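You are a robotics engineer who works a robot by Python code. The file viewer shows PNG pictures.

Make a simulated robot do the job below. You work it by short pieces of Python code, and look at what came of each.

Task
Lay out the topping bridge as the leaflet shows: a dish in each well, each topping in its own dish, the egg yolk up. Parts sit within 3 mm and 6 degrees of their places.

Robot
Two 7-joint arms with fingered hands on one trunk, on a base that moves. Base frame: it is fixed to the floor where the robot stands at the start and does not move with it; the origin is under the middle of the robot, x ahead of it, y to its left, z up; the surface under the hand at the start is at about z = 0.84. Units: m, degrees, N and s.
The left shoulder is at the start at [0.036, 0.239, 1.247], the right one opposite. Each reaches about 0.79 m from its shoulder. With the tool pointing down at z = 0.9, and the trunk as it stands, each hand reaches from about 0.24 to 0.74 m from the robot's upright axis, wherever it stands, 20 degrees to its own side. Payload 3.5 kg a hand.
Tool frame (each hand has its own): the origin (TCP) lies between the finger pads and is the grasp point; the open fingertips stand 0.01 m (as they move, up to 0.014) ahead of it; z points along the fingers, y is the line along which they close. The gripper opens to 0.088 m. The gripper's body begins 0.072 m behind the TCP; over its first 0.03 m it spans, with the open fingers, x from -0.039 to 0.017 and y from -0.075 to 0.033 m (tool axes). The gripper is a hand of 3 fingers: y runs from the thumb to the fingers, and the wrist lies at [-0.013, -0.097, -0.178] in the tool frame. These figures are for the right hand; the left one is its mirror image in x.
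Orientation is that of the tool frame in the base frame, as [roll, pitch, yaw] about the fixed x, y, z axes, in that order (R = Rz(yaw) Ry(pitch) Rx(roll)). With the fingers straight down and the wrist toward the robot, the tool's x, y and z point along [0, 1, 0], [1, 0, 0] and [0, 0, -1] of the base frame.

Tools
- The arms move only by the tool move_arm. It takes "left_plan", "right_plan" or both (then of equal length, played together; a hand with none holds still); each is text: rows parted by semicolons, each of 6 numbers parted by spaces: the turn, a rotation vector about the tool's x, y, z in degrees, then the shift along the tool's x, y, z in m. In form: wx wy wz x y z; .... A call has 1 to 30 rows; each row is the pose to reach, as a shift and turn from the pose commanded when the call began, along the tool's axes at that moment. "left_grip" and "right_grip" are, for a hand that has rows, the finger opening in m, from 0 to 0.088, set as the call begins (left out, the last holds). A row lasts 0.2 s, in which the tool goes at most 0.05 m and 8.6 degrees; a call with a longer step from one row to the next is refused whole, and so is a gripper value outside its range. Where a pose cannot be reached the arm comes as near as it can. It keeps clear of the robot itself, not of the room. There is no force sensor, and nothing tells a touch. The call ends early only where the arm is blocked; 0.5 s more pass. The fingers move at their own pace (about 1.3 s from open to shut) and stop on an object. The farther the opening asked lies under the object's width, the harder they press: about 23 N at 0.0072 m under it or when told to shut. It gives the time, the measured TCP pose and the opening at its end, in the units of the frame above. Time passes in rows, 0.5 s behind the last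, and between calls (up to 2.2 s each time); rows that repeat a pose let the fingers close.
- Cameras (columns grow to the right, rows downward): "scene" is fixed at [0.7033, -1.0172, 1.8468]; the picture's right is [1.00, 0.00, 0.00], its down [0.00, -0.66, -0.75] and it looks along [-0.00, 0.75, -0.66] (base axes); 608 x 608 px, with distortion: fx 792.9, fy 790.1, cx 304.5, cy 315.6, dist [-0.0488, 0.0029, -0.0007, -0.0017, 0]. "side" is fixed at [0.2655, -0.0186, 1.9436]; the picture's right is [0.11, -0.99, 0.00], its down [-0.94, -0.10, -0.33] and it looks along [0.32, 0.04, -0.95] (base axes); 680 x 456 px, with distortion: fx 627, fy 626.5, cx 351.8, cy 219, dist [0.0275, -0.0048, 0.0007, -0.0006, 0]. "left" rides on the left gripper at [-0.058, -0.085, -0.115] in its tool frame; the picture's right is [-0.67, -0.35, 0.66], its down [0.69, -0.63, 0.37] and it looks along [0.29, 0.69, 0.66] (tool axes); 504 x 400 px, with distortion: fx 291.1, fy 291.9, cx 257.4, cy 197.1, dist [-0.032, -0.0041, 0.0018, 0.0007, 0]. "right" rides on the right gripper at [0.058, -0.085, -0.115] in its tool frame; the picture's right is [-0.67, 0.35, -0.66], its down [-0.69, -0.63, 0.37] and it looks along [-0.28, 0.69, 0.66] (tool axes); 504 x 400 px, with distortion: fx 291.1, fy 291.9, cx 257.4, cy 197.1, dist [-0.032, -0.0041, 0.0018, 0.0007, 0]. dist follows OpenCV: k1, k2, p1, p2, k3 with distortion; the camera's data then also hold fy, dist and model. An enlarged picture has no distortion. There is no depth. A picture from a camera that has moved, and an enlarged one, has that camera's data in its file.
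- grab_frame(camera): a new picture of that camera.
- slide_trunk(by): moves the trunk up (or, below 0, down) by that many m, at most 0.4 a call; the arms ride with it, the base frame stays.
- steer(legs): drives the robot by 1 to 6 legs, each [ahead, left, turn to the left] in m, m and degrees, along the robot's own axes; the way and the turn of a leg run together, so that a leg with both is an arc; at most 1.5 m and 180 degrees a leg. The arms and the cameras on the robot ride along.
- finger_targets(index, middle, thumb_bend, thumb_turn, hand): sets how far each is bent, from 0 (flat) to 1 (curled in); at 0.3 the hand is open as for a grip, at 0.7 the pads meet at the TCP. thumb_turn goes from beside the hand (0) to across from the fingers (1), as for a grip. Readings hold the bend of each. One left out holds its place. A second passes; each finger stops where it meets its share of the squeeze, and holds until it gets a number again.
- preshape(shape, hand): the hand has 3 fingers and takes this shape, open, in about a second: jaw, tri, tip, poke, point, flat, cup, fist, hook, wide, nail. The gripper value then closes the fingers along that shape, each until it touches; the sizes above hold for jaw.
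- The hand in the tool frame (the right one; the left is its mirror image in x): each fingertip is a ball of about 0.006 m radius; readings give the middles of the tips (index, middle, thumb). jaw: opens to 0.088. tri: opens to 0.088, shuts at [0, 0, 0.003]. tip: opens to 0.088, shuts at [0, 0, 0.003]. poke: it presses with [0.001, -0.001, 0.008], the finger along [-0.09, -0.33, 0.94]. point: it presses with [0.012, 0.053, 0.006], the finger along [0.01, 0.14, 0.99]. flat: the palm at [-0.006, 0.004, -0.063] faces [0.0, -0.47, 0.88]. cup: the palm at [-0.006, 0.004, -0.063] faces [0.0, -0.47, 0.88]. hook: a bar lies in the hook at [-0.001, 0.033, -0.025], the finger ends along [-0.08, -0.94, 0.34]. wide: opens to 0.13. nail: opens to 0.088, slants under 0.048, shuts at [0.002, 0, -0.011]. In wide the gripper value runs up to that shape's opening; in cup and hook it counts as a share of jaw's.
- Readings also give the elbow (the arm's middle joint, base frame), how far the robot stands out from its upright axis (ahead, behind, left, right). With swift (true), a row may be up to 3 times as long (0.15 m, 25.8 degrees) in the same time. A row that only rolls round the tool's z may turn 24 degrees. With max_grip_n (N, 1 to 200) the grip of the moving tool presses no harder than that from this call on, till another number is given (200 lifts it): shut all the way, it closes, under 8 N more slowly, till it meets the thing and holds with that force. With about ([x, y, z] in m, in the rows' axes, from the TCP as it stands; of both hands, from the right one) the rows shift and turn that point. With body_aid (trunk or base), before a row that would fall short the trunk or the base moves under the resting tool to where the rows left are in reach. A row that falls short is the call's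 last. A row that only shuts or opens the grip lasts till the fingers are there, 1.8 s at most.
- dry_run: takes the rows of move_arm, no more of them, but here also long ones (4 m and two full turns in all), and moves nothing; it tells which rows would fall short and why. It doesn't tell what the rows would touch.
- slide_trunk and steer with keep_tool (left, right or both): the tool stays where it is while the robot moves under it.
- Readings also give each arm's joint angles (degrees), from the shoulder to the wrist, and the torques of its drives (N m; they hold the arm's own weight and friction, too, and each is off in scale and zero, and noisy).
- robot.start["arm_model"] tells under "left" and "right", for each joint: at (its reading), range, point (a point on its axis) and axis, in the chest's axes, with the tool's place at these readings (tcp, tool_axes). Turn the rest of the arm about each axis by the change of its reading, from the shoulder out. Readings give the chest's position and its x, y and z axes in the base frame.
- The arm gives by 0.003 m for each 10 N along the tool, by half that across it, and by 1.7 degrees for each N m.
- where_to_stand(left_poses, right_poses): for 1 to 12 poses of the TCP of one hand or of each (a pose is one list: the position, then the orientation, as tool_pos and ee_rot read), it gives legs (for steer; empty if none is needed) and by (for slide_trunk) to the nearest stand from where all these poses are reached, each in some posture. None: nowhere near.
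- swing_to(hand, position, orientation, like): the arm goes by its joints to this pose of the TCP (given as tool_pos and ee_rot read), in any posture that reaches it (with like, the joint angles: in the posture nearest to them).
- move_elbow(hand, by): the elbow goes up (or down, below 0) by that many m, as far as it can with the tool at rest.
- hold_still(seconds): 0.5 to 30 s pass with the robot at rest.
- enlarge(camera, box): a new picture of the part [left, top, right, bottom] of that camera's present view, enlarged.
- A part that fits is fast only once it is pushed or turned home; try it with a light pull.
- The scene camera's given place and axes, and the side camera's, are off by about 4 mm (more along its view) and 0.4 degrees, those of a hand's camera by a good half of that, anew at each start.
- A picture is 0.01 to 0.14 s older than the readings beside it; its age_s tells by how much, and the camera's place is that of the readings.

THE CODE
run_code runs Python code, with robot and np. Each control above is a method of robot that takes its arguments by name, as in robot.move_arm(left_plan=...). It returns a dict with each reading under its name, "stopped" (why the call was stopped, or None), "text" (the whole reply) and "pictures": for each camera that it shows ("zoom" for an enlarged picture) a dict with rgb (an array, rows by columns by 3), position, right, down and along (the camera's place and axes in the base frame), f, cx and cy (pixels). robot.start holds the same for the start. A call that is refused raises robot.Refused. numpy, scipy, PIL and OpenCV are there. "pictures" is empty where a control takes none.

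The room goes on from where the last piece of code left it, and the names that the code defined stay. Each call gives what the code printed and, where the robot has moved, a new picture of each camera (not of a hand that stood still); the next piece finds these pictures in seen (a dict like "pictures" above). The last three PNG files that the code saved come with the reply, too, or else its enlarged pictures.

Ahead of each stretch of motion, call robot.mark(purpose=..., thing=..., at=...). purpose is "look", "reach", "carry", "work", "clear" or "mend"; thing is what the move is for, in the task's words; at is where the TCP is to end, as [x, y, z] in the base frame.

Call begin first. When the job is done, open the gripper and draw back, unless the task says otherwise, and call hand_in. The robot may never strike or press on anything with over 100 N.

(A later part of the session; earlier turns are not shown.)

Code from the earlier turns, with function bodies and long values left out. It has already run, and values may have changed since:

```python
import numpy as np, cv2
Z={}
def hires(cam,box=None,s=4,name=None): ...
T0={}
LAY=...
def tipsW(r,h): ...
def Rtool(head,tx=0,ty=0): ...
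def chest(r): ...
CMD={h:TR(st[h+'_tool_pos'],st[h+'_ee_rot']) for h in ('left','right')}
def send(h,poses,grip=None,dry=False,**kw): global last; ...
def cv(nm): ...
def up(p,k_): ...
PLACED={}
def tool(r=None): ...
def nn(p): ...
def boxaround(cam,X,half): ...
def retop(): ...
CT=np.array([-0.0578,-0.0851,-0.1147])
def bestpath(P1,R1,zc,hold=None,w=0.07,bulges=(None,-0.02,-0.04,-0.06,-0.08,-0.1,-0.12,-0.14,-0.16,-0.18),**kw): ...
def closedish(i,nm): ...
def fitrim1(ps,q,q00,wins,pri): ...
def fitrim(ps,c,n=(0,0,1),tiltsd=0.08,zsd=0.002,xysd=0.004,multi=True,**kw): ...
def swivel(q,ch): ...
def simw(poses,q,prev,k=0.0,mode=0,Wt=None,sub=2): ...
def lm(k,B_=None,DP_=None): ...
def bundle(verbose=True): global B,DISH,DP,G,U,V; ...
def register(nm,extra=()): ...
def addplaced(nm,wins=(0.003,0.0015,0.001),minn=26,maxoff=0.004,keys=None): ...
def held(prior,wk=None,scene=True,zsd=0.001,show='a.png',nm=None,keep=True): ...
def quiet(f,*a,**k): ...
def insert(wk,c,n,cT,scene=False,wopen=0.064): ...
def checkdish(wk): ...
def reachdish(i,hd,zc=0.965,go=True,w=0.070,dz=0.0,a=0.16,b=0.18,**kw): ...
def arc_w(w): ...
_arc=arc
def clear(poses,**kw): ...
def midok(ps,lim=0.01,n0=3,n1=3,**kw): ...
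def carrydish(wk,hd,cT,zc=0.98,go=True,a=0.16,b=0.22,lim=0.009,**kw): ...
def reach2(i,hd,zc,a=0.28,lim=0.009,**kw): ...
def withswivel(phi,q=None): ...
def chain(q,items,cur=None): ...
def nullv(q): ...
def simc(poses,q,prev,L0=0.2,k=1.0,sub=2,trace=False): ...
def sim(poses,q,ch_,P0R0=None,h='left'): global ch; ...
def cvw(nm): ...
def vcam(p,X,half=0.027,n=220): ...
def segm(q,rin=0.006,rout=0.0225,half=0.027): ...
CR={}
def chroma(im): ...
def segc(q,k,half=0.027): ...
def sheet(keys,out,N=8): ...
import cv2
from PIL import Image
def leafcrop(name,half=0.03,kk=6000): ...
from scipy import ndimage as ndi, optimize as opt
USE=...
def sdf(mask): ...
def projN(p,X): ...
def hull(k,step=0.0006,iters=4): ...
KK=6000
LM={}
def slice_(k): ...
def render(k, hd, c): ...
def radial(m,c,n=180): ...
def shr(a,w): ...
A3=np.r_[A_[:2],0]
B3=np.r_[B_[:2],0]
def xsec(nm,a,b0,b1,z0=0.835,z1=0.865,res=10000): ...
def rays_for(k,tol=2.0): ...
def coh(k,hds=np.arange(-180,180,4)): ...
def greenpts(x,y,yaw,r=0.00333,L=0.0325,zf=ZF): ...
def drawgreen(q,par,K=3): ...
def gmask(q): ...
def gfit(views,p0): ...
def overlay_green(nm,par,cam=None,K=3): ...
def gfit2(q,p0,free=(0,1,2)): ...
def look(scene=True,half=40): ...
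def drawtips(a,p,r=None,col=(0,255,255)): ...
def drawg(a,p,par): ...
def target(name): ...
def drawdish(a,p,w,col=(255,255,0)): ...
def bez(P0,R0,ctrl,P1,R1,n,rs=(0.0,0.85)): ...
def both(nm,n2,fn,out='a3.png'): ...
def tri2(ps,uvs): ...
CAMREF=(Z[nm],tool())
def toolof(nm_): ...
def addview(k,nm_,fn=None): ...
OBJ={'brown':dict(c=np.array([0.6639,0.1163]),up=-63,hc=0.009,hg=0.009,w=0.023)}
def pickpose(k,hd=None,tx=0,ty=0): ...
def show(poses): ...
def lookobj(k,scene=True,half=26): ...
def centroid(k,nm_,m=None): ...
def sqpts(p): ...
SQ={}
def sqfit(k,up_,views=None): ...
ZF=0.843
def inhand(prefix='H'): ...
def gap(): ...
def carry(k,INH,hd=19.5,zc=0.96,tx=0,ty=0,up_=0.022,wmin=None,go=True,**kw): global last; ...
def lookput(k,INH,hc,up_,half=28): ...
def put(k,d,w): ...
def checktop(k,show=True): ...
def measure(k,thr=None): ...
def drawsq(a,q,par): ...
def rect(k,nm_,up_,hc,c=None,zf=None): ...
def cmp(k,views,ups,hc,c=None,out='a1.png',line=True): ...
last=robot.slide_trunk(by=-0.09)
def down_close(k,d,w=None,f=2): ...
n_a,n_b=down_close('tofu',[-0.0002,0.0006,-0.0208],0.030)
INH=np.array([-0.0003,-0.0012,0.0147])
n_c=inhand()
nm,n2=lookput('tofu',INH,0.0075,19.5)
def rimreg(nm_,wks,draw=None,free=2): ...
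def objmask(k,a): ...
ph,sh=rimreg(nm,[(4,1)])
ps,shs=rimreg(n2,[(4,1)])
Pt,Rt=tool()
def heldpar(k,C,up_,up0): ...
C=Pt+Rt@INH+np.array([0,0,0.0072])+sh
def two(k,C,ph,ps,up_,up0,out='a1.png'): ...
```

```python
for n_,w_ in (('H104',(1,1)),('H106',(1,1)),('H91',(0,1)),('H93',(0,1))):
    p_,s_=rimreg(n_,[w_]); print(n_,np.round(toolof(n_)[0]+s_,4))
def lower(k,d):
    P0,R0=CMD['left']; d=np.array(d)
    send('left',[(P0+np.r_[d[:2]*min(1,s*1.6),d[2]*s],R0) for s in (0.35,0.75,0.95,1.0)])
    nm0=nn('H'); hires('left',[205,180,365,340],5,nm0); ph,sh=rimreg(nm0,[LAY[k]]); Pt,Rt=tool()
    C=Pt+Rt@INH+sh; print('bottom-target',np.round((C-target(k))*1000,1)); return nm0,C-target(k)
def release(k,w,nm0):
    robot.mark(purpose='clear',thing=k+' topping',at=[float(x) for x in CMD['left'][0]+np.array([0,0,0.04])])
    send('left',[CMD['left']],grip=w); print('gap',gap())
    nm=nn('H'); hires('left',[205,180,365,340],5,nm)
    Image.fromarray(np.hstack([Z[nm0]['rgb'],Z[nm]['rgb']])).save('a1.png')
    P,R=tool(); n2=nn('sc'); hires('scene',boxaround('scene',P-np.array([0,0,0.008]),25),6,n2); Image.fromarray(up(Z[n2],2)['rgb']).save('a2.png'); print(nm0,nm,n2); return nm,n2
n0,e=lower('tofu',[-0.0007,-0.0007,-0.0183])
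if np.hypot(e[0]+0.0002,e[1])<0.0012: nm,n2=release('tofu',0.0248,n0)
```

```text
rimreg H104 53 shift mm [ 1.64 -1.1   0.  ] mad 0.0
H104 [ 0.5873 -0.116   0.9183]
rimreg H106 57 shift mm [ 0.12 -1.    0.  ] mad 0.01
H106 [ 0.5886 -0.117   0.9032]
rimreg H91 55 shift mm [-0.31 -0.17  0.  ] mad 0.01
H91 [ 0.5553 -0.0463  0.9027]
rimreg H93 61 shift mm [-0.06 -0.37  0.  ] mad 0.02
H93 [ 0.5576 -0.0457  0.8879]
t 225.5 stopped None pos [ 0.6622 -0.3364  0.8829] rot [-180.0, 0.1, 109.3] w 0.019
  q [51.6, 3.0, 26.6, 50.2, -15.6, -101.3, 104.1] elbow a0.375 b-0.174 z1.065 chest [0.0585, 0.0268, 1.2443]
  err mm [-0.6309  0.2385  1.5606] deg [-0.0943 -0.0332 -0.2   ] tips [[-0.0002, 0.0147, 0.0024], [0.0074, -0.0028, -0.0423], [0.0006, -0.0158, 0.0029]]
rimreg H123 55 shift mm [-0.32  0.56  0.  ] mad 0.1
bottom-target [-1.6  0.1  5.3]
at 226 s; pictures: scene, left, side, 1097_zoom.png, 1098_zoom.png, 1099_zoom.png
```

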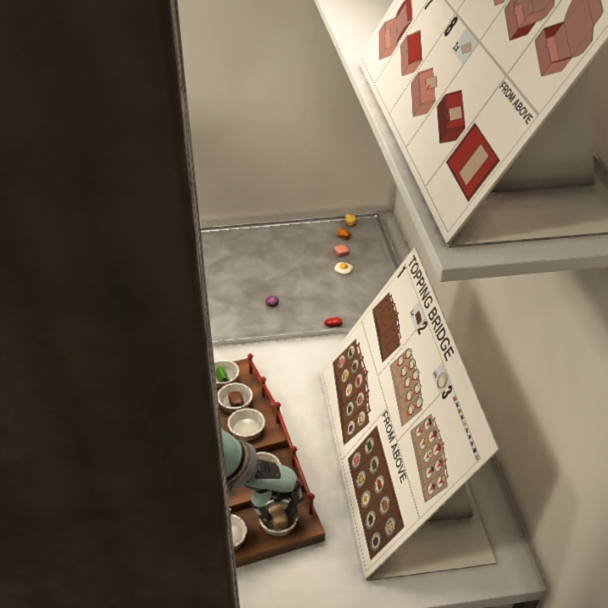

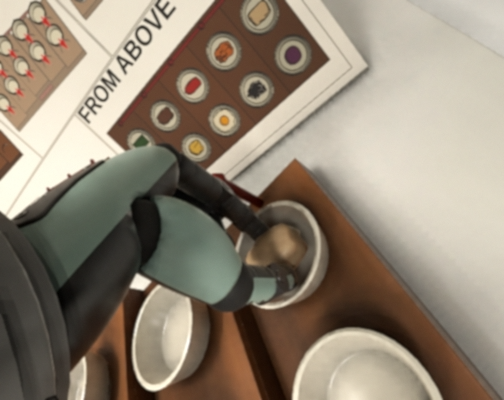

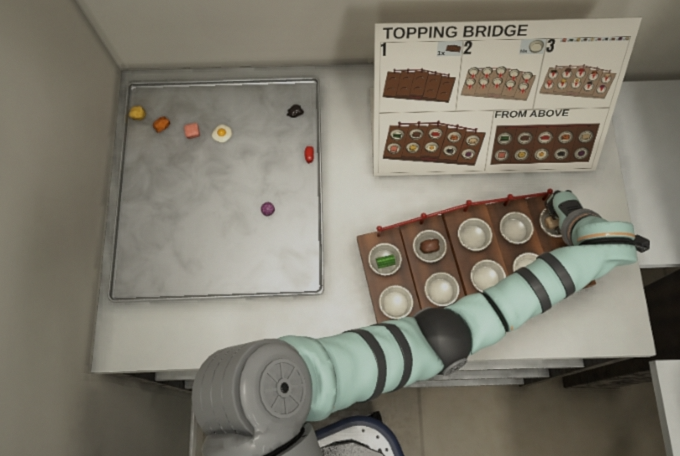

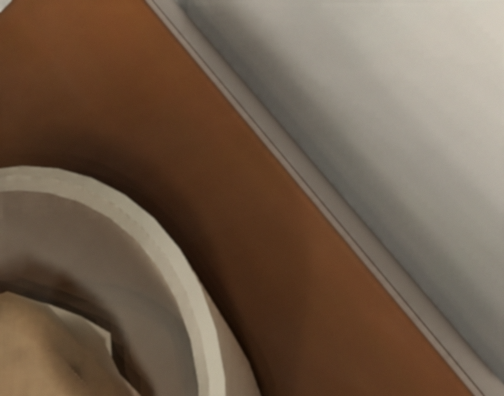

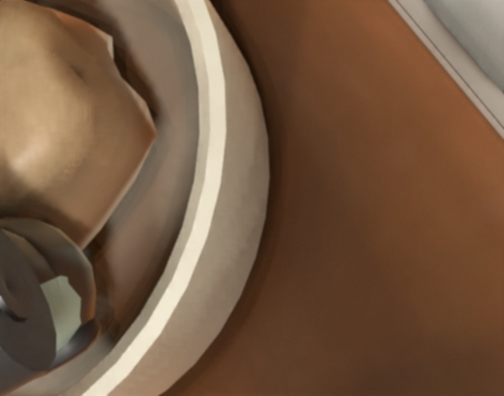

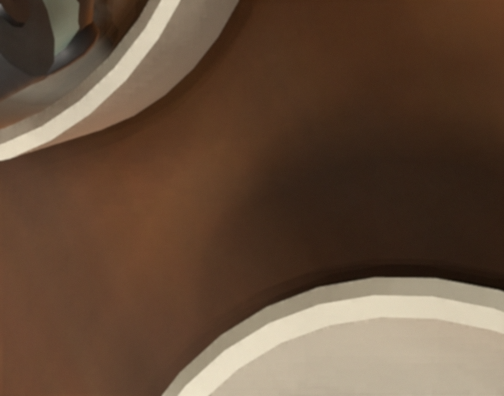

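```python
print(CT)
def toolof(nm_):
    p=Z[nm_]; Rc_=np.array([p['right'],p['down'],p['along']]).T
    R=Rc_@RCT.T; return np.array(p['position'])-R@np.array(CT),R
p0,(Pt0,Rt0)=CAMREF; RCT=Rt0.T@np.array([p0['right'],p0['down'],p0['along']]).T; print(np.round(RCT.T,3))
for n_,w_ in (('H104',(1,1)),('H106',(1,1)),('H91',(0,1)),('H93',(0,1)),('H121',(4,1)),('H123',(4,1))):
    p_,s_=rimreg(n_,[w_]); print(n_,np.round(toolof(n_)[0],4),np.round(toolof(n_)[0]+s_,4))
ph,sh=rimreg(n0,[(4,1)]); P,R=toolof(n0); C=P+sh+R@INH+np.array([0,0,0.0072])
n2=nn('sc'); hires('scene',boxaround('scene',C,26),6,n2)
two('tofu',C,ph,cv(n2),19.5,104)
```

```text
[-0.0578 -0.0851 -0.1147]
[[-0.672 -0.345  0.655]
 [ 0.683 -0.631  0.368]
 [ 0.286  0.695  0.66 ]]
rimreg H104 53 shift mm [ 1.64 -1.1   0.  ] mad 0.0
H104 [ 0.5842 -0.1148  0.9177] [ 0.5858 -0.1159  0.9177]
rimreg H106 57 shift mm [ 0.12 -1.    0.  ] mad 0.01
H106 [ 0.587  -0.116   0.9026] [ 0.5871 -0.117   0.9026]
rimreg H91 55 shift mm [-0.31 -0.17  0.  ] mad 0.01
H91 [ 0.5558 -0.0446  0.9023] [ 0.5555 -0.0448  0.9023]
rimreg H93 61 shift mm [-0.06 -0.37  0.  ] mad 0.02
H93 [ 0.5578 -0.0438  0.8876] [ 0.5578 -0.0441  0.8876]
rimreg H121 54 shift mm [1.7  0.18 0.  ] mad 0.08
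H121 [ 0.661  -0.3357  0.9014] [ 0.6627 -0.3355  0.9014]
rimreg H123 55 shift mm [-0.32  0.56  0.  ] mad 0.1
H123 [ 0.6625 -0.3366  0.8838] [ 0.6622 -0.336   0.8838]
rimreg H123 55 shift mm [-0.32  0.56  0.  ] mad 0.1
C-target [-1.4 -0.1 13.4]
at 226 s; pictures: a1.png
```

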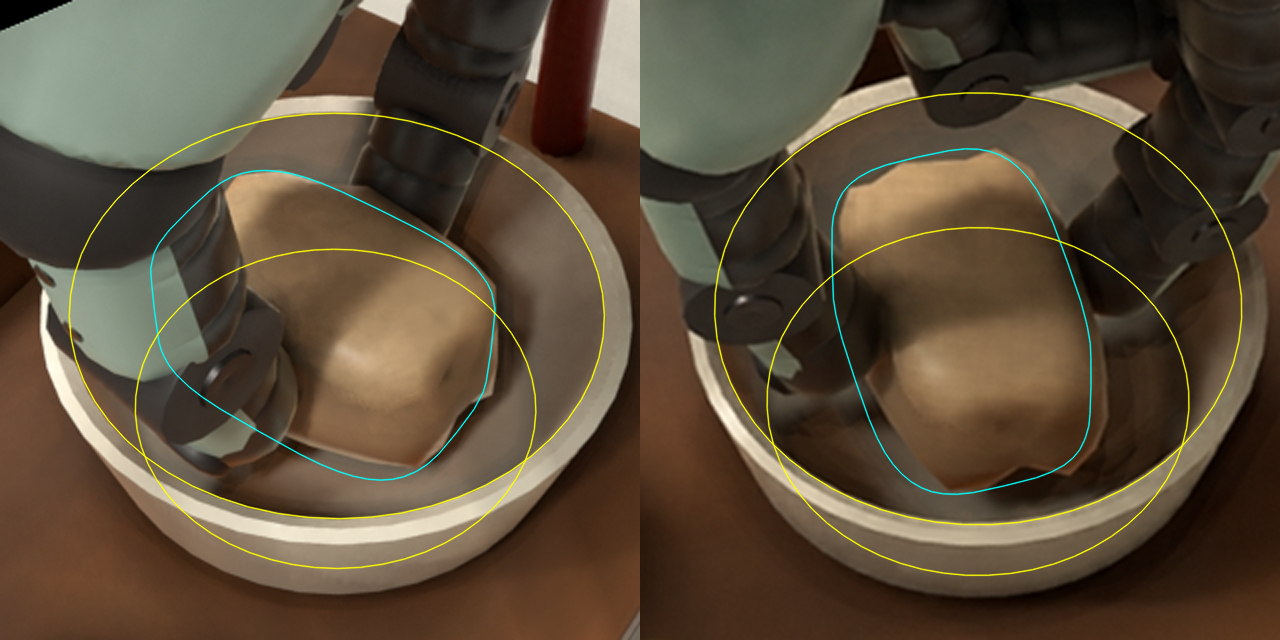

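```python
nm,n2=release('tofu',0.0248,n0)
```

```text
t 226.6 stopped None pos [ 0.6611 -0.3358  0.8839] rot [-180.0, 0.1, 109.3] w 0.0231
  q [51.7, 3.1, 26.6, 49.8, -15.6, -101.1, 104.2] elbow a0.379 b-0.175 z1.068 chest [0.0584, 0.0268, 1.2443]
  err mm [-1.7309  0.8385  2.5606] deg [-0.0943 -0.0332 -0.2   ] tips [[0.0008, 0.018, 0.0031], [0.0065, -0.0037, -0.0407], [0.0001, -0.0193, 0.0033]]
gap 0.0253
H123 H125 sc126
at 227 s; pictures: scene, left, side, a1.png, a2.png
```

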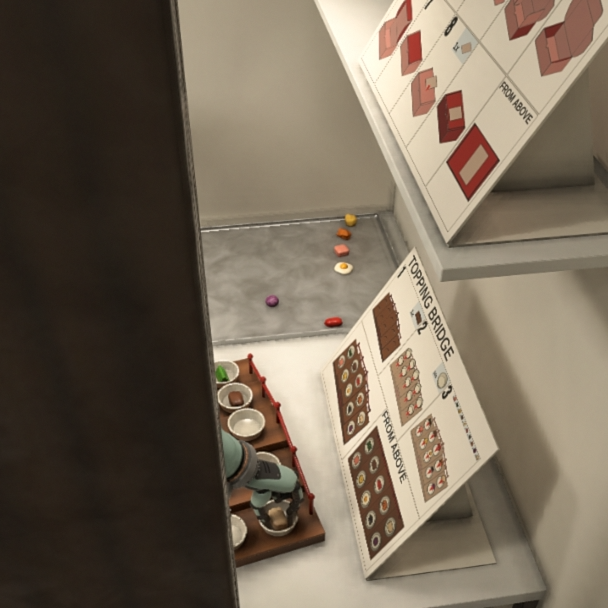

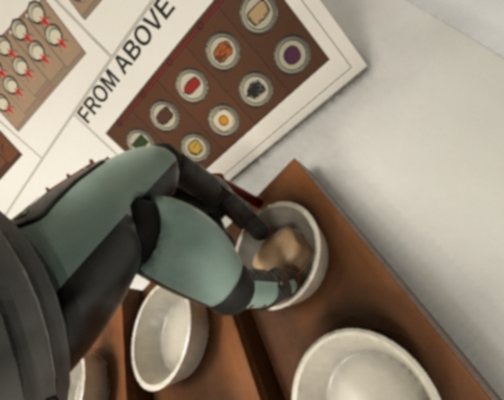

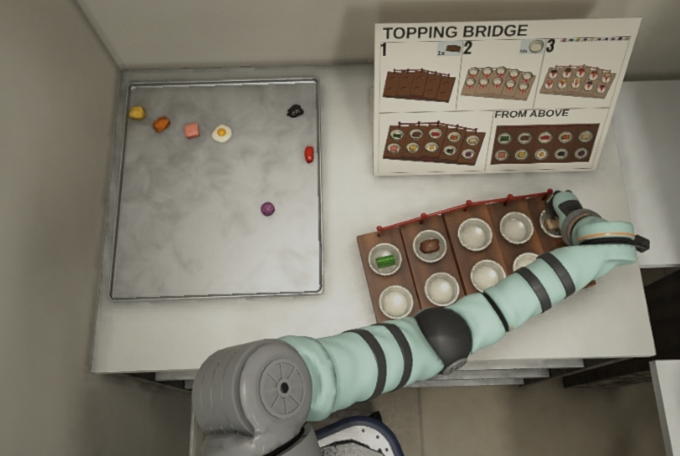

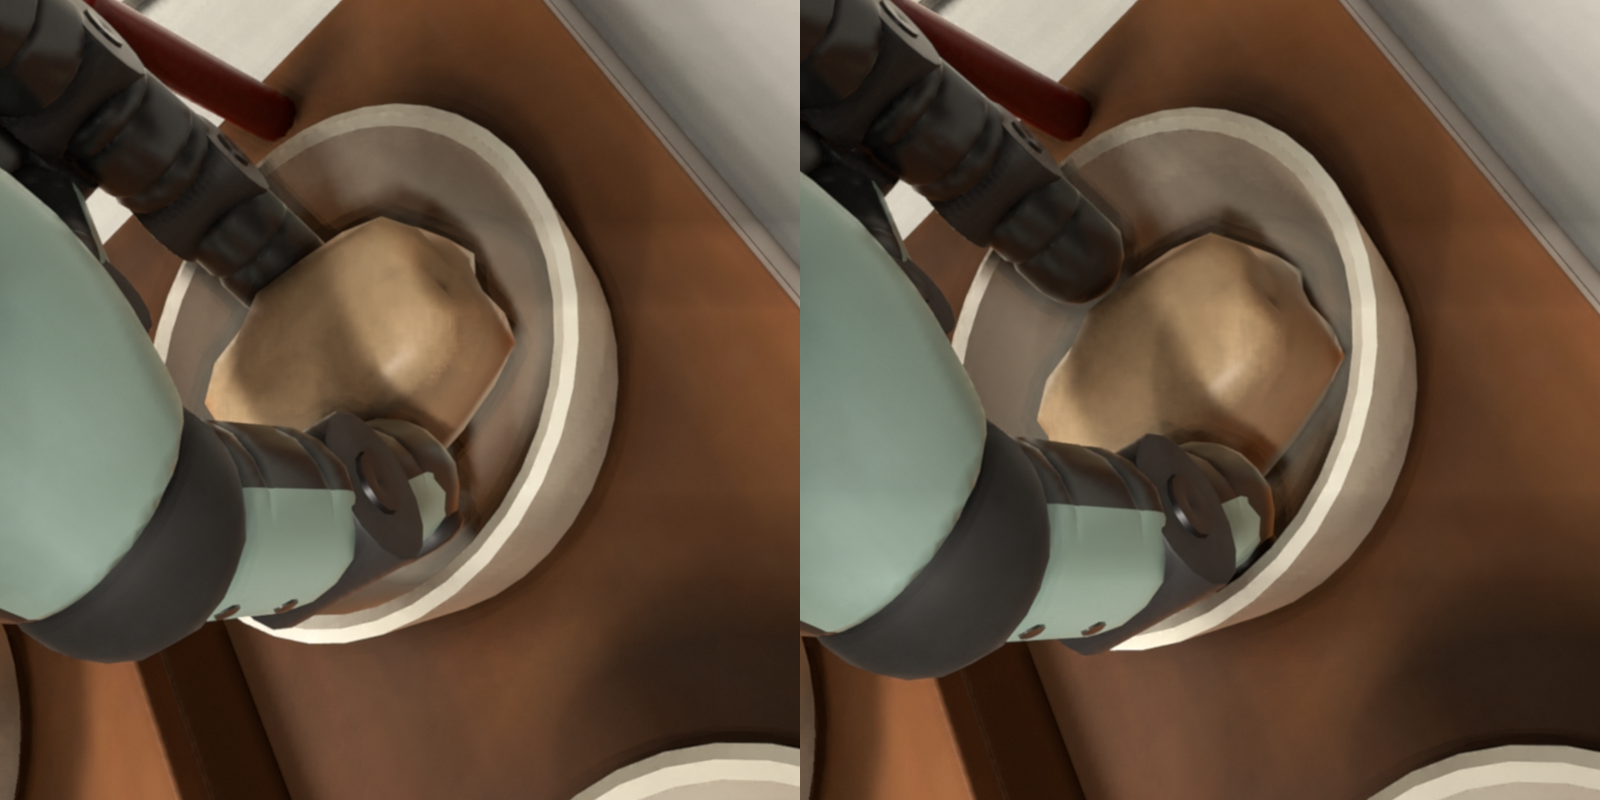

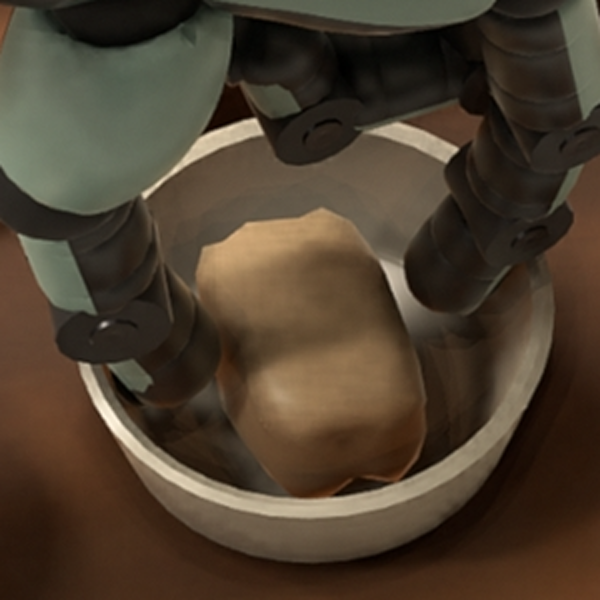

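```python
def xsec2(nm_,a,b0,b1,z0=0.835,z1=0.865,res=12000):
    p=cv(nm_); bb,zz=np.meshgrid(np.arange(b0,b1,1/res),np.arange(z1,z0,-1/res))
    X=a*A3+bb[...,None]*B3+zz[...,None]*np.array([0,0,1.])
    uv=projN(p,X.reshape(-1,3)).reshape(bb.shape+(2,)).astype(np.float32)
    im=cv2.remap(Z[nm_]['rgb'],uv[...,0],uv[...,1],cv2.INTER_CUBIC).copy()
    f=lambda b,z:(int((b-b0)*res),int((z1-z)*res))
    prof=[(0.03,0.843),(-0.0035,0.843),(-0.006,0.845),(-0.008,0.851),(-0.0105,0.851),(-0.0105,0.838)]
    cv2.polylines(im,[np.array([f(*x) for x in prof])],False,(0,255,0),1)
    S=sqpts(SQ['red']); h=cv2.convexHull(np.array([f(b,z) for b,z in zip(S@B3,S[:,2])])); cv2.polylines(im,[h],True,(0,255,255),1)
    cv2.putText(im,nm_,(20,30),0,0.8,(255,255,0),2); return im
nmx=nn('cs'); print(nmx)
for n_ in ['H114','H118','H109']: print(n_,np.round(np.array(Z[n_]['position'])@B3,3),Z[n_]['rgb'].shape)
Z['s114']=seen['left']
r1=[xsec2(n,0.764,-0.02,0.025) for n in ['sideT2','scT2','L2']]
r2=[xsec2(n,0.764,-0.02,0.025) for n in ['G12','L0','R0']]
Image.fromarray(np.vstack([np.hstack(r1),np.hstack(r2)])).save('a1.png')
OBJ['red']=dict(c=np.array([0.7545,0.1214]),up=97,hc=0.0077,hg=0.009,w=0.0177)
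cmp('red',['sideT2','L2','L0'],[97],0.0077,out='a2.png')
```

```text
cs127
H114 -0.004 (850, 850, 3)
H118 -0.004 (850, 850, 3)
H109 -0.004 (1200, 1122, 3)
at 227 s; pictures: a1.png, a2.png
```

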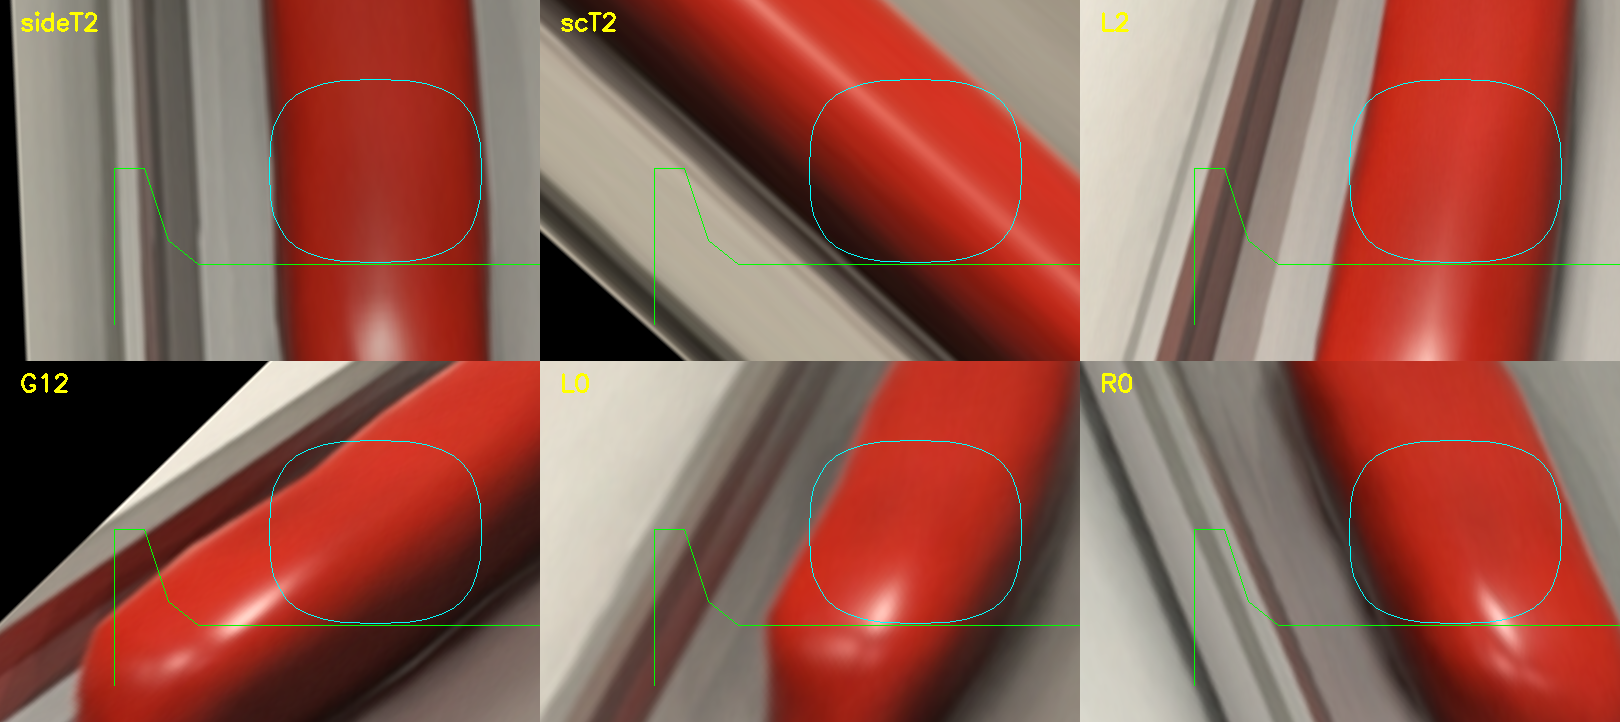

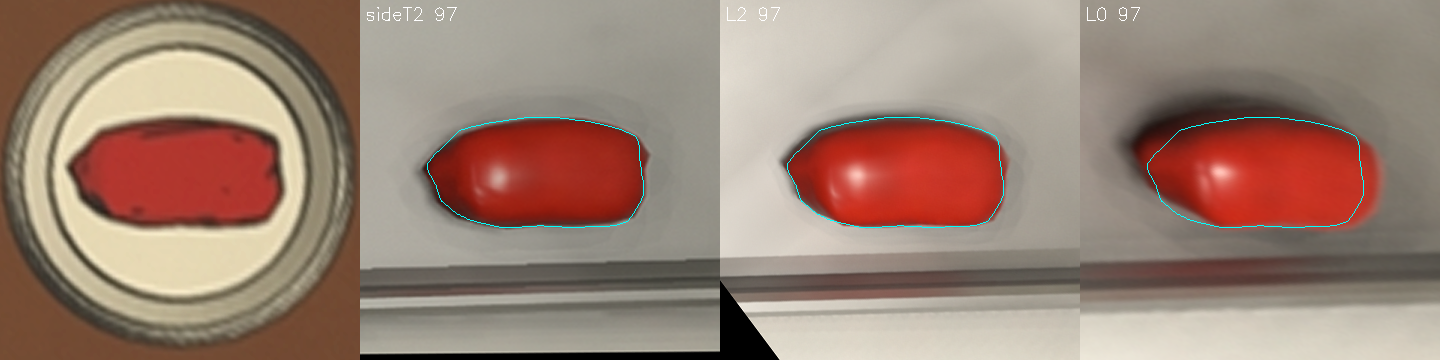

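```python
P0,R0=CMD['left']; q0=np.array(last['left_joint angles'])
Rk=Rtool(97); ar=float(np.r_[OBJ['red']['c'],0]@A3); yk=Rk[:,1]
Cr=np.r_[OBJ['red']['c'],0]; 
P2=Cr+yk*(0.014-0.0114)+np.array([0,0,0.863]); P3=Cr+yk*(0.0183-0.0114)+np.array([0,0,0.8565])
Phov=P2+np.array([0,0,0.016])
for bg in (None,-0.02,-0.04,-0.06):
    poses=_arc(P0,R0,Phov,Rk,0.975,a=0.17,b=0.2,rmin=0.36,bulge=bg)
    print(bg,len(poses),clear(poses,w=0.024,q=q0)); q1,t_=sim(poses+[(P3,Rk)],q0,chest(last),CMD['left']); print(t_)
```

```text
None 19 [('W41', 0.0001, 0.0), ('red', 0.007, 18.0), ('leaflet', 0.0085, 16.7), ('rail', 0.0102, 0.0), ('post', 0.0116, 0.0), ('bridge', 0.0181, 0.0), ('W40', 0.0243, 0.0), ('table', 0.026, 18.0)]
q 34 19 75 70 -19 -120 126 | E a0.46 b-0.06 z1.02 | zmin 1.017 bmax -0.058 err 0.0000 margin 24(j2) rows 20
-0.02 20 [('W41', -0.0002, 0.0), ('red', 0.007, 19.0), ('leaflet', 0.0085, 17.7), ('rail', 0.0102, 0.0), ('post', 0.0114, 0.0), ('bridge', 0.0178, 0.0), ('W40', 0.0242, 0.0), ('table', 0.026, 19.0)]
q 33 19 74 70 -19 -120 126 | E a0.46 b-0.06 z1.02 | zmin 1.016 bmax -0.057 err 0.0000 margin 25(j2) rows 21
-0.04 19 [('W41', 0.0001, 0.0), ('red', 0.007, 18.0), ('leaflet', 0.0085, 16.7), ('rail', 0.0102, 0.0), ('post', 0.0116, 0.0), ('bridge', 0.0181, 0.0), ('W40', 0.0243, 0.0), ('table', 0.026, 18.0)]
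q 34 19 74 70 -19 -120 126 | E a0.46 b-0.06 z1.02 | zmin 1.017 bmax -0.057 err 0.0000 margin 25(j2) rows 20
-0.06 19 [('W41', 0.0001, 0.0), ('red', 0.007, 18.0), ('leaflet', 0.0085, 16.7), ('rail', 0.0102, 0.0), ('post', 0.0116, 0.0), ('bridge', 0.0181, 0.0), ('W40', 0.0243, 0.0), ('table', 0.026, 18.0)]
q 34 19 75 70 -19 -120 126 | E a0.46 b-0.06 z1.02 | zmin 1.017 bmax -0.058 err 0.0000 margin 23(j2) rows 20
at 227 s; pictures: none, as the robot has not moved
```

```python
TYr=-12; Rk=Rtool(97,0,TYr)
def tcpfor(pinchpt,R,pin=None): return np.array(pinchpt)-R@(np.array([0,0,0.0045]) if pin is None else pin)
P2=tcpfor(Cr+yk*(0.014-0.0114)+np.array([0,0,0.8585]),Rk); P3=tcpfor(Cr+yk*(0.0183-0.0114)+np.array([0,0,0.852]),Rk)
Phov=P2+np.array([0,0,0.016])
poses=_arc(P0,R0,Phov,Rk,0.975,a=0.17,b=0.2,rmin=0.36); show(poses)
print(len(poses),clear(poses+[(P3,Rk)],w=0.024,q=q0)); q1,t_=sim(poses+[(P3,Rk)],q0,chest(last),CMD['left']); print(t_)
p3_=_arc(P3,Rk,target('red')+np.array([0,0,0.036]),Rtool(19.5,0,TYr),0.975,a=0.2,b=0.25,rmin=0.3)
print(sim(p3_,q1,chest(last),(P3,Rk))[1]); print(clear(p3_,w=0.018,q=q1))
```

```text
[ 0.6628 -0.3366  0.8881] 19.5
[ 0.6628 -0.3366  0.9027] 19.5
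[ 0.6642 -0.3325  0.9251] 20.0
[ 0.6732 -0.303   0.9454] 24.0
[ 0.6829 -0.2673  0.9585] 29.0
[ 0.6919 -0.2301  0.9675] 34.4
[ 0.6998 -0.1921  0.973 ] 40.2
[ 0.7069 -0.1541  0.975 ] 46.3
[ 0.7129 -0.1179  0.975 ] 52.4
[ 0.7184 -0.0831  0.975 ] 58.5
[ 0.7236 -0.0496  0.975 ] 64.5
[ 0.7287 -0.0169  0.975 ] 70.6
[0.7339 0.0153 0.9749] 76.7
[0.7394 0.0473 0.9716] 82.8
[0.7451 0.0795 0.9629] 88.8
[0.751  0.1114 0.9452] 94.7
[0.7533 0.1239 0.9227] 97.0
[0.7533 0.1239 0.9002] 97.0
[0.7533 0.1239 0.8856] 97.0
[0.7533 0.1239 0.8789] 97.0
20 [('red', -0.007, 19.7), ('W41', 0.0, 0.0), ('table', 0.0021, 20.0), ('rail', 0.0102, 0.0), ('post', 0.0116, 0.0), ('leaflet', 0.0156, 20.0), ('bridge', 0.018, 0.0), ('W40', 0.0243, 0.0)]
q 29 12 70 81 -19 -112 128 | E a0.43 b-0.05 z0.99 | zmin 0.991 bmax -0.048 err 0.0000 margin 23(j2) rows 21
q 19 -3 19 111 2 -119 97 | E a0.32 b-0.05 z0.96 | zmin 0.962 bmax -0.047 err 0.0000 margin 17(j2) rows 18
[('red', -0.007, 0.0), ('table', 0.0087, 0.0), ('W21', 0.0096, 17.0), ('post', 0.0159, 17.0), ('leaflet', 0.0168, 0.0), ('rail', 0.0171, 17.0), ('bridge', 0.0276, 17.0)]
at 227 s; pictures: none, as the robot has not moved
```

```python
robot.mark(purpose='reach',thing='red topping',at=[float(x) for x in P3])
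r=send('left',poses)
nm,n2=lookobj('red'); Pt,Rt=tool(); print('thumb',tipsW(last,'left')[2],np.array(tipsW(last,'left'))@B3)
_=checktop('tofu')
hires('left',[130,0,504,400],3,'H130')
```

```text
t 231.6 stopped None pos [0.7543 0.1228 0.8797] rot [180.0, 11.9, -173.1] w 0.0235
  q [30.7, 12.8, 70.5, 85.2, -19.4, -116.4, 127.2] elbow a0.428 b-0.055 z0.997 chest [0.0588, 0.0278, 1.2446]
  err mm [ 1.0455 -1.0666  0.7983] deg [-0.0121  0.0993 -0.1   ] tips [[0.0008, 0.018, 0.0031], [0.0066, -0.0031, -0.0408], [0.0001, -0.0193, 0.0033]]
H128 sc129
thumb [0.7572 0.1037 0.8765] [ 0.0306  0.0099 -0.0067]
at 232 s; pictures: scene, left, side, a1.png, a2.png
```

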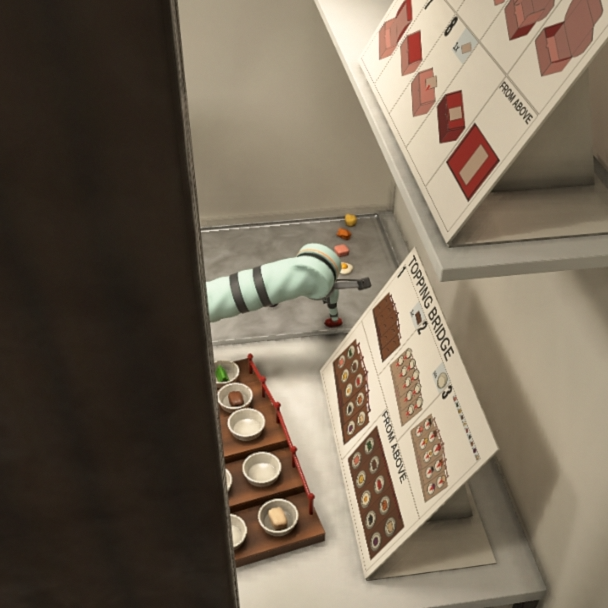

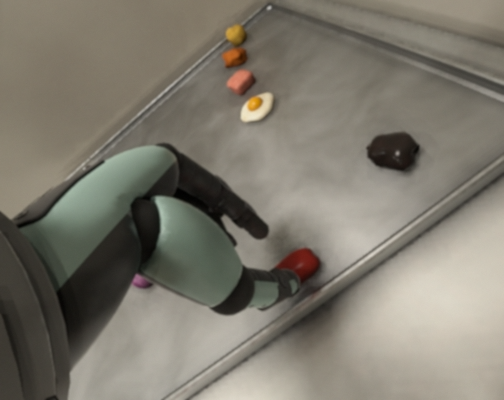

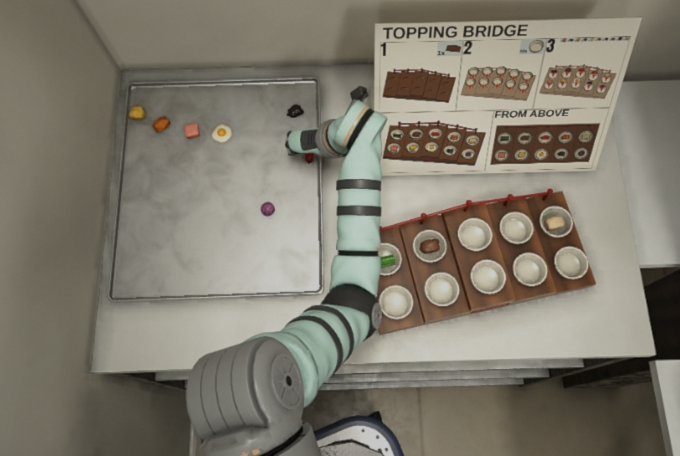

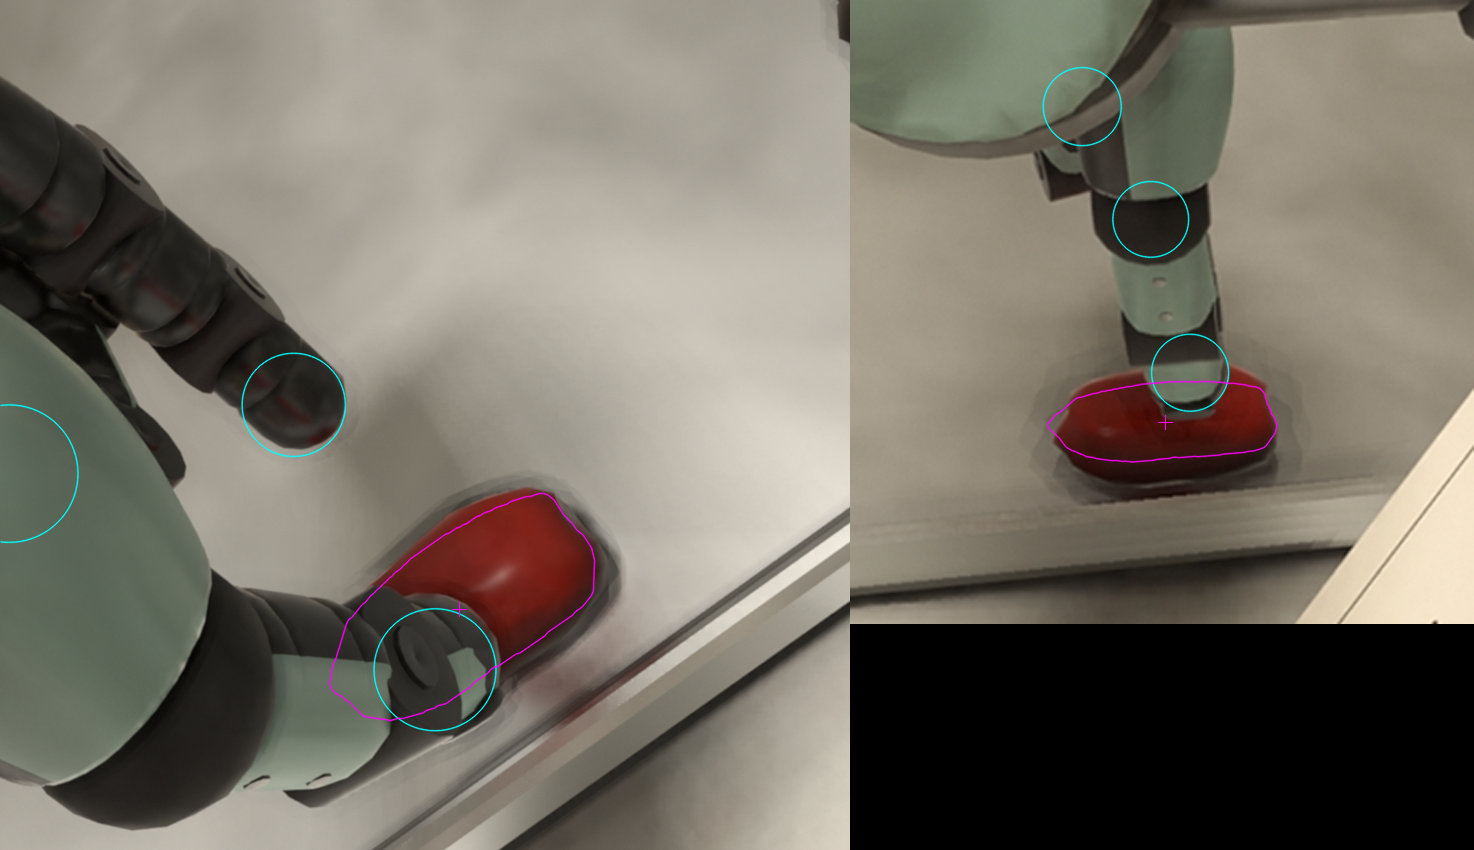

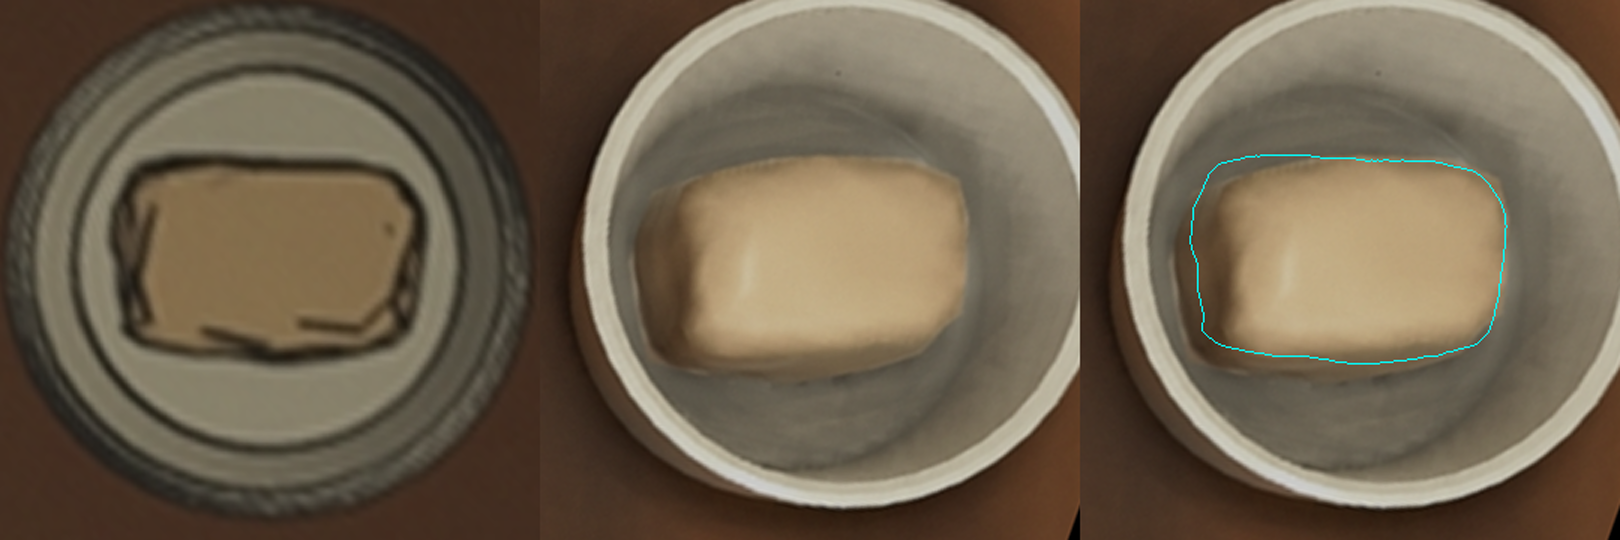

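```python
D=Z['leafD']['rgb']; gD=cv2.GaussianBlur(D.astype(np.float32).mean(2),(0,0),0.8)
cen={'tofu':(754,175),'purple':(942,418),'orange':(541,395),'black':(726,614),'red':(356,588),'egg':(536,787),'brown':(191,759),'yellow':(368,940)}
PIT=78.0
plan=lambda k:np.array([(LAY[k][0]-2)*PIT,-(LAY[k][1]-0.5)*PIT])
Hm,_=cv2.findHomography(np.array([plan(k) for k in cen],np.float32),np.array([cen[k] for k in cen],np.float32))
def hmap(H,P): 
    v=np.c_[P,np.ones(len(P))]@H.T; return v[:,:2]/v[:,2:]
# refine on the dark floor circle of each dish
t=np.radians(np.arange(0,360,5)); 
for it in range(3):
    src=[];dst=[]
    for k_ in cen:
        rr=np.arange(19.8,23.0,0.05); P=[]
        for a_ in t:
            pts=plan(k_)+np.outer(rr,[np.cos(a_),np.sin(a_)]); uv=hmap(Hm,pts); v=ndi.map_coordinates(gD,[uv[:,1],uv[:,0]],order=1); P.append(pts[np.argmin(v)])
        P=np.array(P); r=opt.least_squares(lambda x:np.linalg.norm(P-x[:2],axis=1)-x[2],np.r_[plan(k_),21.2],loss='cauchy',f_scale=0.2)
        src.append(plan(k_)); dst.append(hmap(Hm,r.x[None,:2])[0]); 
        if it==2: print(k_,np.round(r.x[:2]-plan(k_),2),round(r.x[2],2),round(float(np.std(r.fun)),2))
    Hm,_=cv2.findHomography(np.array(src,np.float32),np.array(dst,np.float32))
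LD={}
def leafD(k,res=10,half=24):
    n=int(2*half*res); yy,xx=np.mgrid[:n,:n]; P=np.c_[(xx.ravel()-n/2)/res,(yy.ravel()-n/2)/res]+plan(k); uv=hmap(Hm,P).reshape(n,n,2).astype(np.float32)
    return cv2.remap(D,uv[...,0],uv[...,1],cv2.INTER_CUBIC)
OUT={}
ims=[]
for k_ in cen:
    a=leafD(k_); g=a.astype(float); n=a.shape[0]; yy,xx=np.mgrid[:n,:n]; r=np.hypot(xx-n/2,yy-n/2)/10
    bg=np.median(g[(r>19.3)&(r<20.2)],0); dark=(g.mean(2)<0.72*bg.mean())|(np.linalg.norm(g-bg,axis=2)>50)
    m=dark&(r<20.35); m=ndi.binary_closing(m,iterations=3); m=ndi.binary_fill_holes(m); m=ndi.binary_opening(m,iterations=3); lab,nl=ndi.label(m); m=lab==np.argmax(np.bincount(lab.ravel())[1:])+1
    m=sdf(m)<-3.0
    cs,_=cv2.findContours(m.astype(np.uint8),cv2.RETR_EXTERNAL,cv2.CHAIN_APPROX_NONE); c=max(cs,key=len)[:,0]
    OUT[k_]=np.c_[(c[:,0]-n/2),-(c[:,1]-n/2)][::4]/10000
    b=np.clip(a*1.3,0,255).astype(np.uint8); cv2.drawContours(b,cs,-1,(0,255,255),1); ims.append(b); print(k_,np.round(OUT[k_].min(0)*1000,1),np.round(OUT[k_].max(0)*1000,1))
Image.fromarray(np.vstack([np.hstack(ims[:4]),np.hstack(ims[4:])])).save('a1.png')
```

```text
tofu [-0.02  0.  ] 21.51 0.09
purple [0.01 0.06] 21.54 0.08
orange [ 0.02 -0.03] 21.52 0.09
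black [-0.   -0.06] 21.54 0.1
red [0.   0.01] 21.55 0.08
egg [-0.02 -0.03] 21.53 0.3
brown [-0.01  0.01] 21.54 0.09
yellow [0.01 0.04] 21.54 0.1
tofu [-17.6 -11.7] [17.4 11.8]
purple [-13.2 -13.1] [12.8 13.2]
orange [-17.7 -12.4] [16.7 12.9]
black [-19.2 -12.4] [15.6 13.3]
red [-18.8  -9.1] [17.2  9.6]
egg [-19.2 -18.6] [18.4 18.5]
brown [-18.7 -12. ] [18.2 12. ]
yellow [-15.5 -13.2] [15.1 12.9]
at 232 s; pictures: a1.png
```

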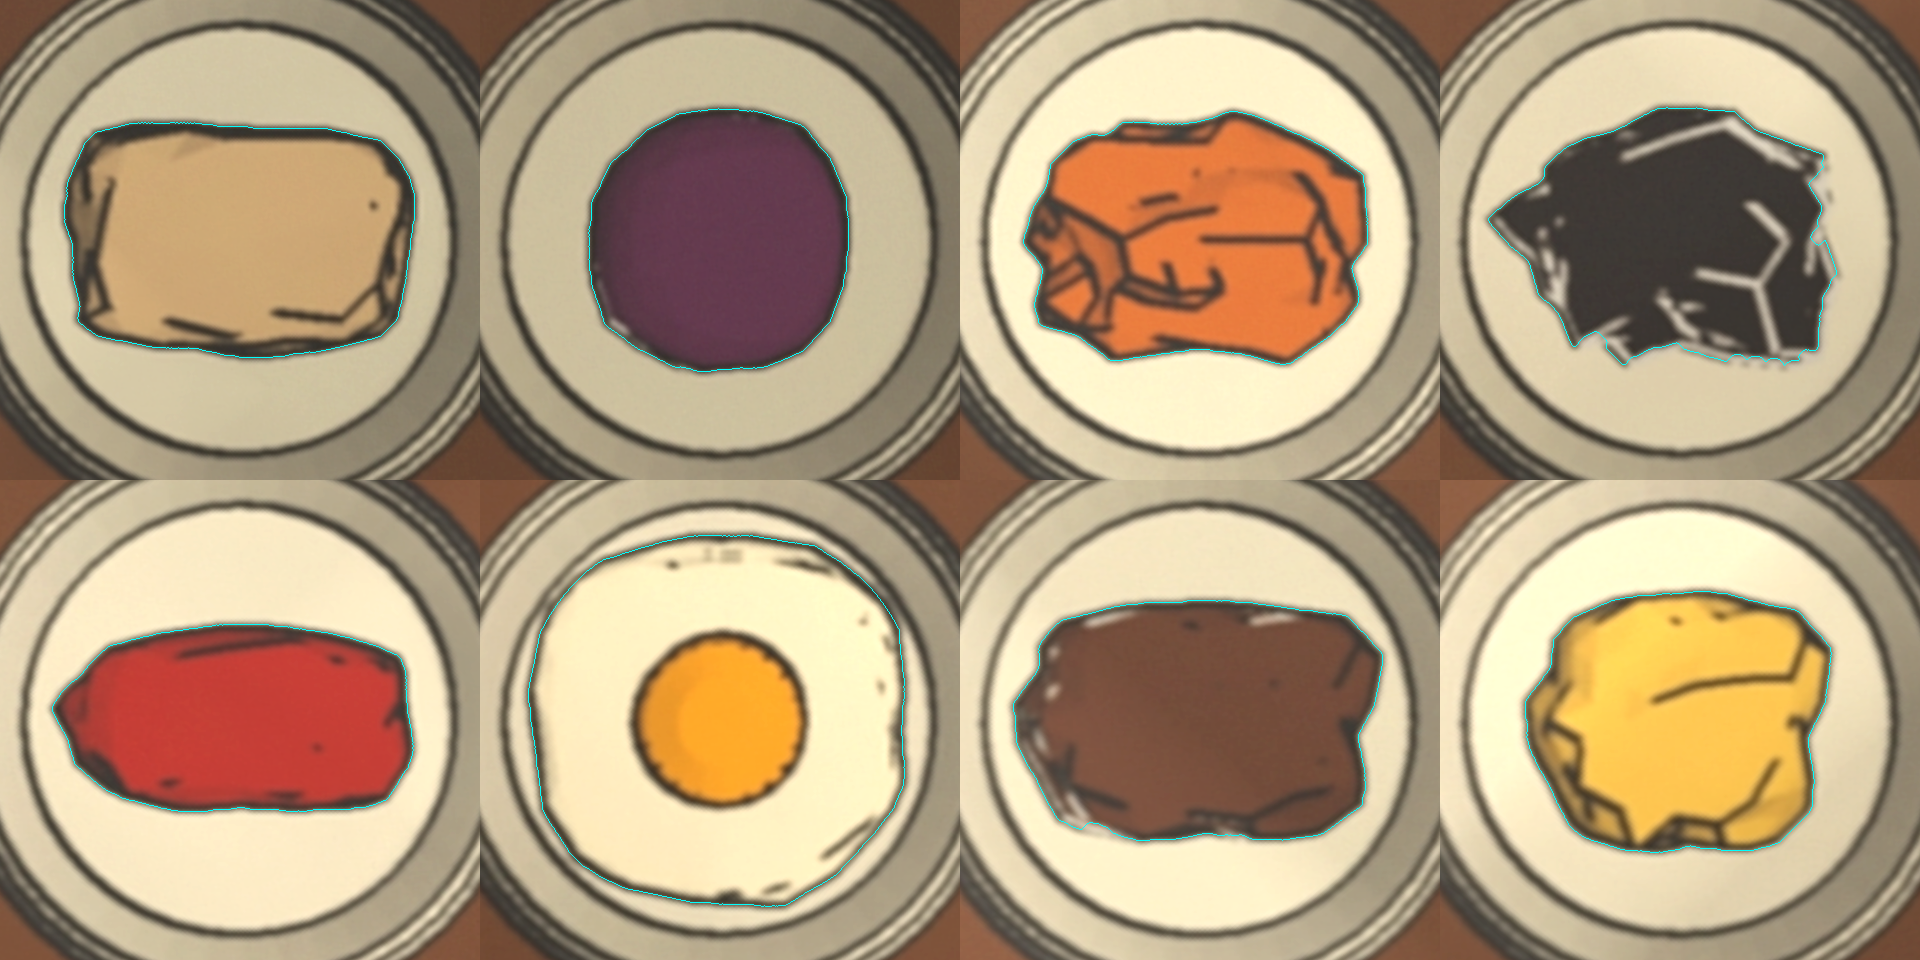

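```python
cs,_=cv2.findContours(LM['ham']['m'],cv2.RETR_EXTERNAL,cv2.CHAIN_APPROX_NONE); cc=(max(cs,key=len)[::3,0]-np.array(LM['ham']['c']))/KK; OUT['ham']=np.c_[cc[:,0],-cc[:,1]]; OUT['ham']-=np.array([0,-0.0005])
from scipy.spatial import ConvexHull
def expts(k,x,y,z,up_,c,e1,s=1.0):
    O=OUT[k][ConvexHull(OUT[k]).vertices]*s; a=np.radians(up_); u=np.array([np.cos(a),np.sin(a)]); r=np.array([np.sin(a),-np.cos(a)])
    XY=np.outer(O[:,0],r)+np.outer(O[:,1],u); et=np.linspace(-np.pi/2,np.pi/2,17); f=lambda v,e:np.sign(v)*np.abs(v)**e
    return np.concatenate([np.c_[np.array([x,y])+XY*f(np.cos(t_),e1),np.full(len(XY),z+c*f(np.sin(t_),e1))] for t_ in et])
ANG=np.radians(np.arange(0,360,6)); DN=np.c_[np.cos(ANG),np.sin(ANG)]
def supp(q): 
    ys,xs=np.nonzero(q['mask']); return (np.c_[xs,ys]@DN.T).max(0)+0.5
EXM={}
def exfit(k,up_,views=None,pr=True):
    views=views or USE[k]; data=[(CR[k][v],supp(CR[k][v]),v in('sideT2','scT2')) for v in views]
    def res(x):
        P=expts(k,*x[:7]); o=[]
        for i,(q,s,fix) in enumerate(data):
            off=x[7+2*i:9+2*i]; w=np.abs(q['along'][2])**2+0.15; o.append(((projN(q,P)@DN.T).max(0)+DN@off-s)*w); o.append(off*(5 if fix else 0.4))
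        o.append([(x[6]-0.98)*150]); return np.concatenate(o)
    x0=np.r_[SQ[k][:3] if k in SQ else T0[k],up_,0.008 if k!='egg' else 0.003,0.6,0.98,np.zeros(2*len(data))]
    lo=np.full(len(x0),-np.inf); hi=-lo; lo[5]=0.1; hi[5]=1.8
    r=opt.least_squares(res,x0,loss='soft_l1',f_scale=1.5,bounds=(lo,hi),x_scale=np.r_[[1e-3]*3,3,1e-3,.1,.02,np.ones(2*len(data))*4]); x=r.x
    if pr: print(k,np.round(x[:3],4),'up',round(x[3],1),'c',round(x[4]*1000,1),'e',round(x[5],2),'s',round(x[6],3),'cost',round(r.cost,1))
    return x[:7],r.cost
ims=[]
for k_,v in [('tofu','H109'),('ham','H109'),('orange','H109'),('yellow','H109'),('egg','H109'),('ham','H130'),('orange','H130'),('yellow','H130'),('egg','H130'),('black','H130')]:
    q=addview(k_,v); a=q['rgb'].copy(); cs,_=cv2.findContours(q['mask'].astype(np.uint8),cv2.RETR_EXTERNAL,cv2.CHAIN_APPROX_NONE); cv2.drawContours(a,cs,-1,(0,255,255),1); ims.append(a)
    if v not in USE[k_]: USE[k_].append(v)
Image.fromarray(cv2.resize(np.vstack([np.hstack(ims[:5]),np.hstack(ims[5:])]),None,fx=1.6,fy=1.6)).save('a1.png')
for k_,u_ in [('tofu',104),('red',97),('brown',-63)]: EXM[k_]=exfit(k_,u_)[0]; exfit(k_,u_+180)
```

```text
tofu [0.6871 0.1749 0.8502] up 104.4 c 9.2 e 0.44 s 0.965 cost 190.9
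tofu [0.6863 0.1755 0.8502] up 284.4 c 9.2 e 0.43 s 0.965 cost 281.4
red [0.7546 0.1215 0.8505] up 97.9 c 6.0 e 0.43 s 0.946 cost 113.2
red [0.7545 0.1215 0.8507] up 278.7 c 6.0 e 0.41 s 0.937 cost 513.7
brown [0.6644 0.1165 0.8504] up -60.7 c 11.8 e 0.88 s 0.955 cost 174.6
brown [0.6641 0.1163 0.8505] up 119.3 c 11.6 e 0.86 s 0.959 cost 285.3
at 232 s; pictures: a1.png
```

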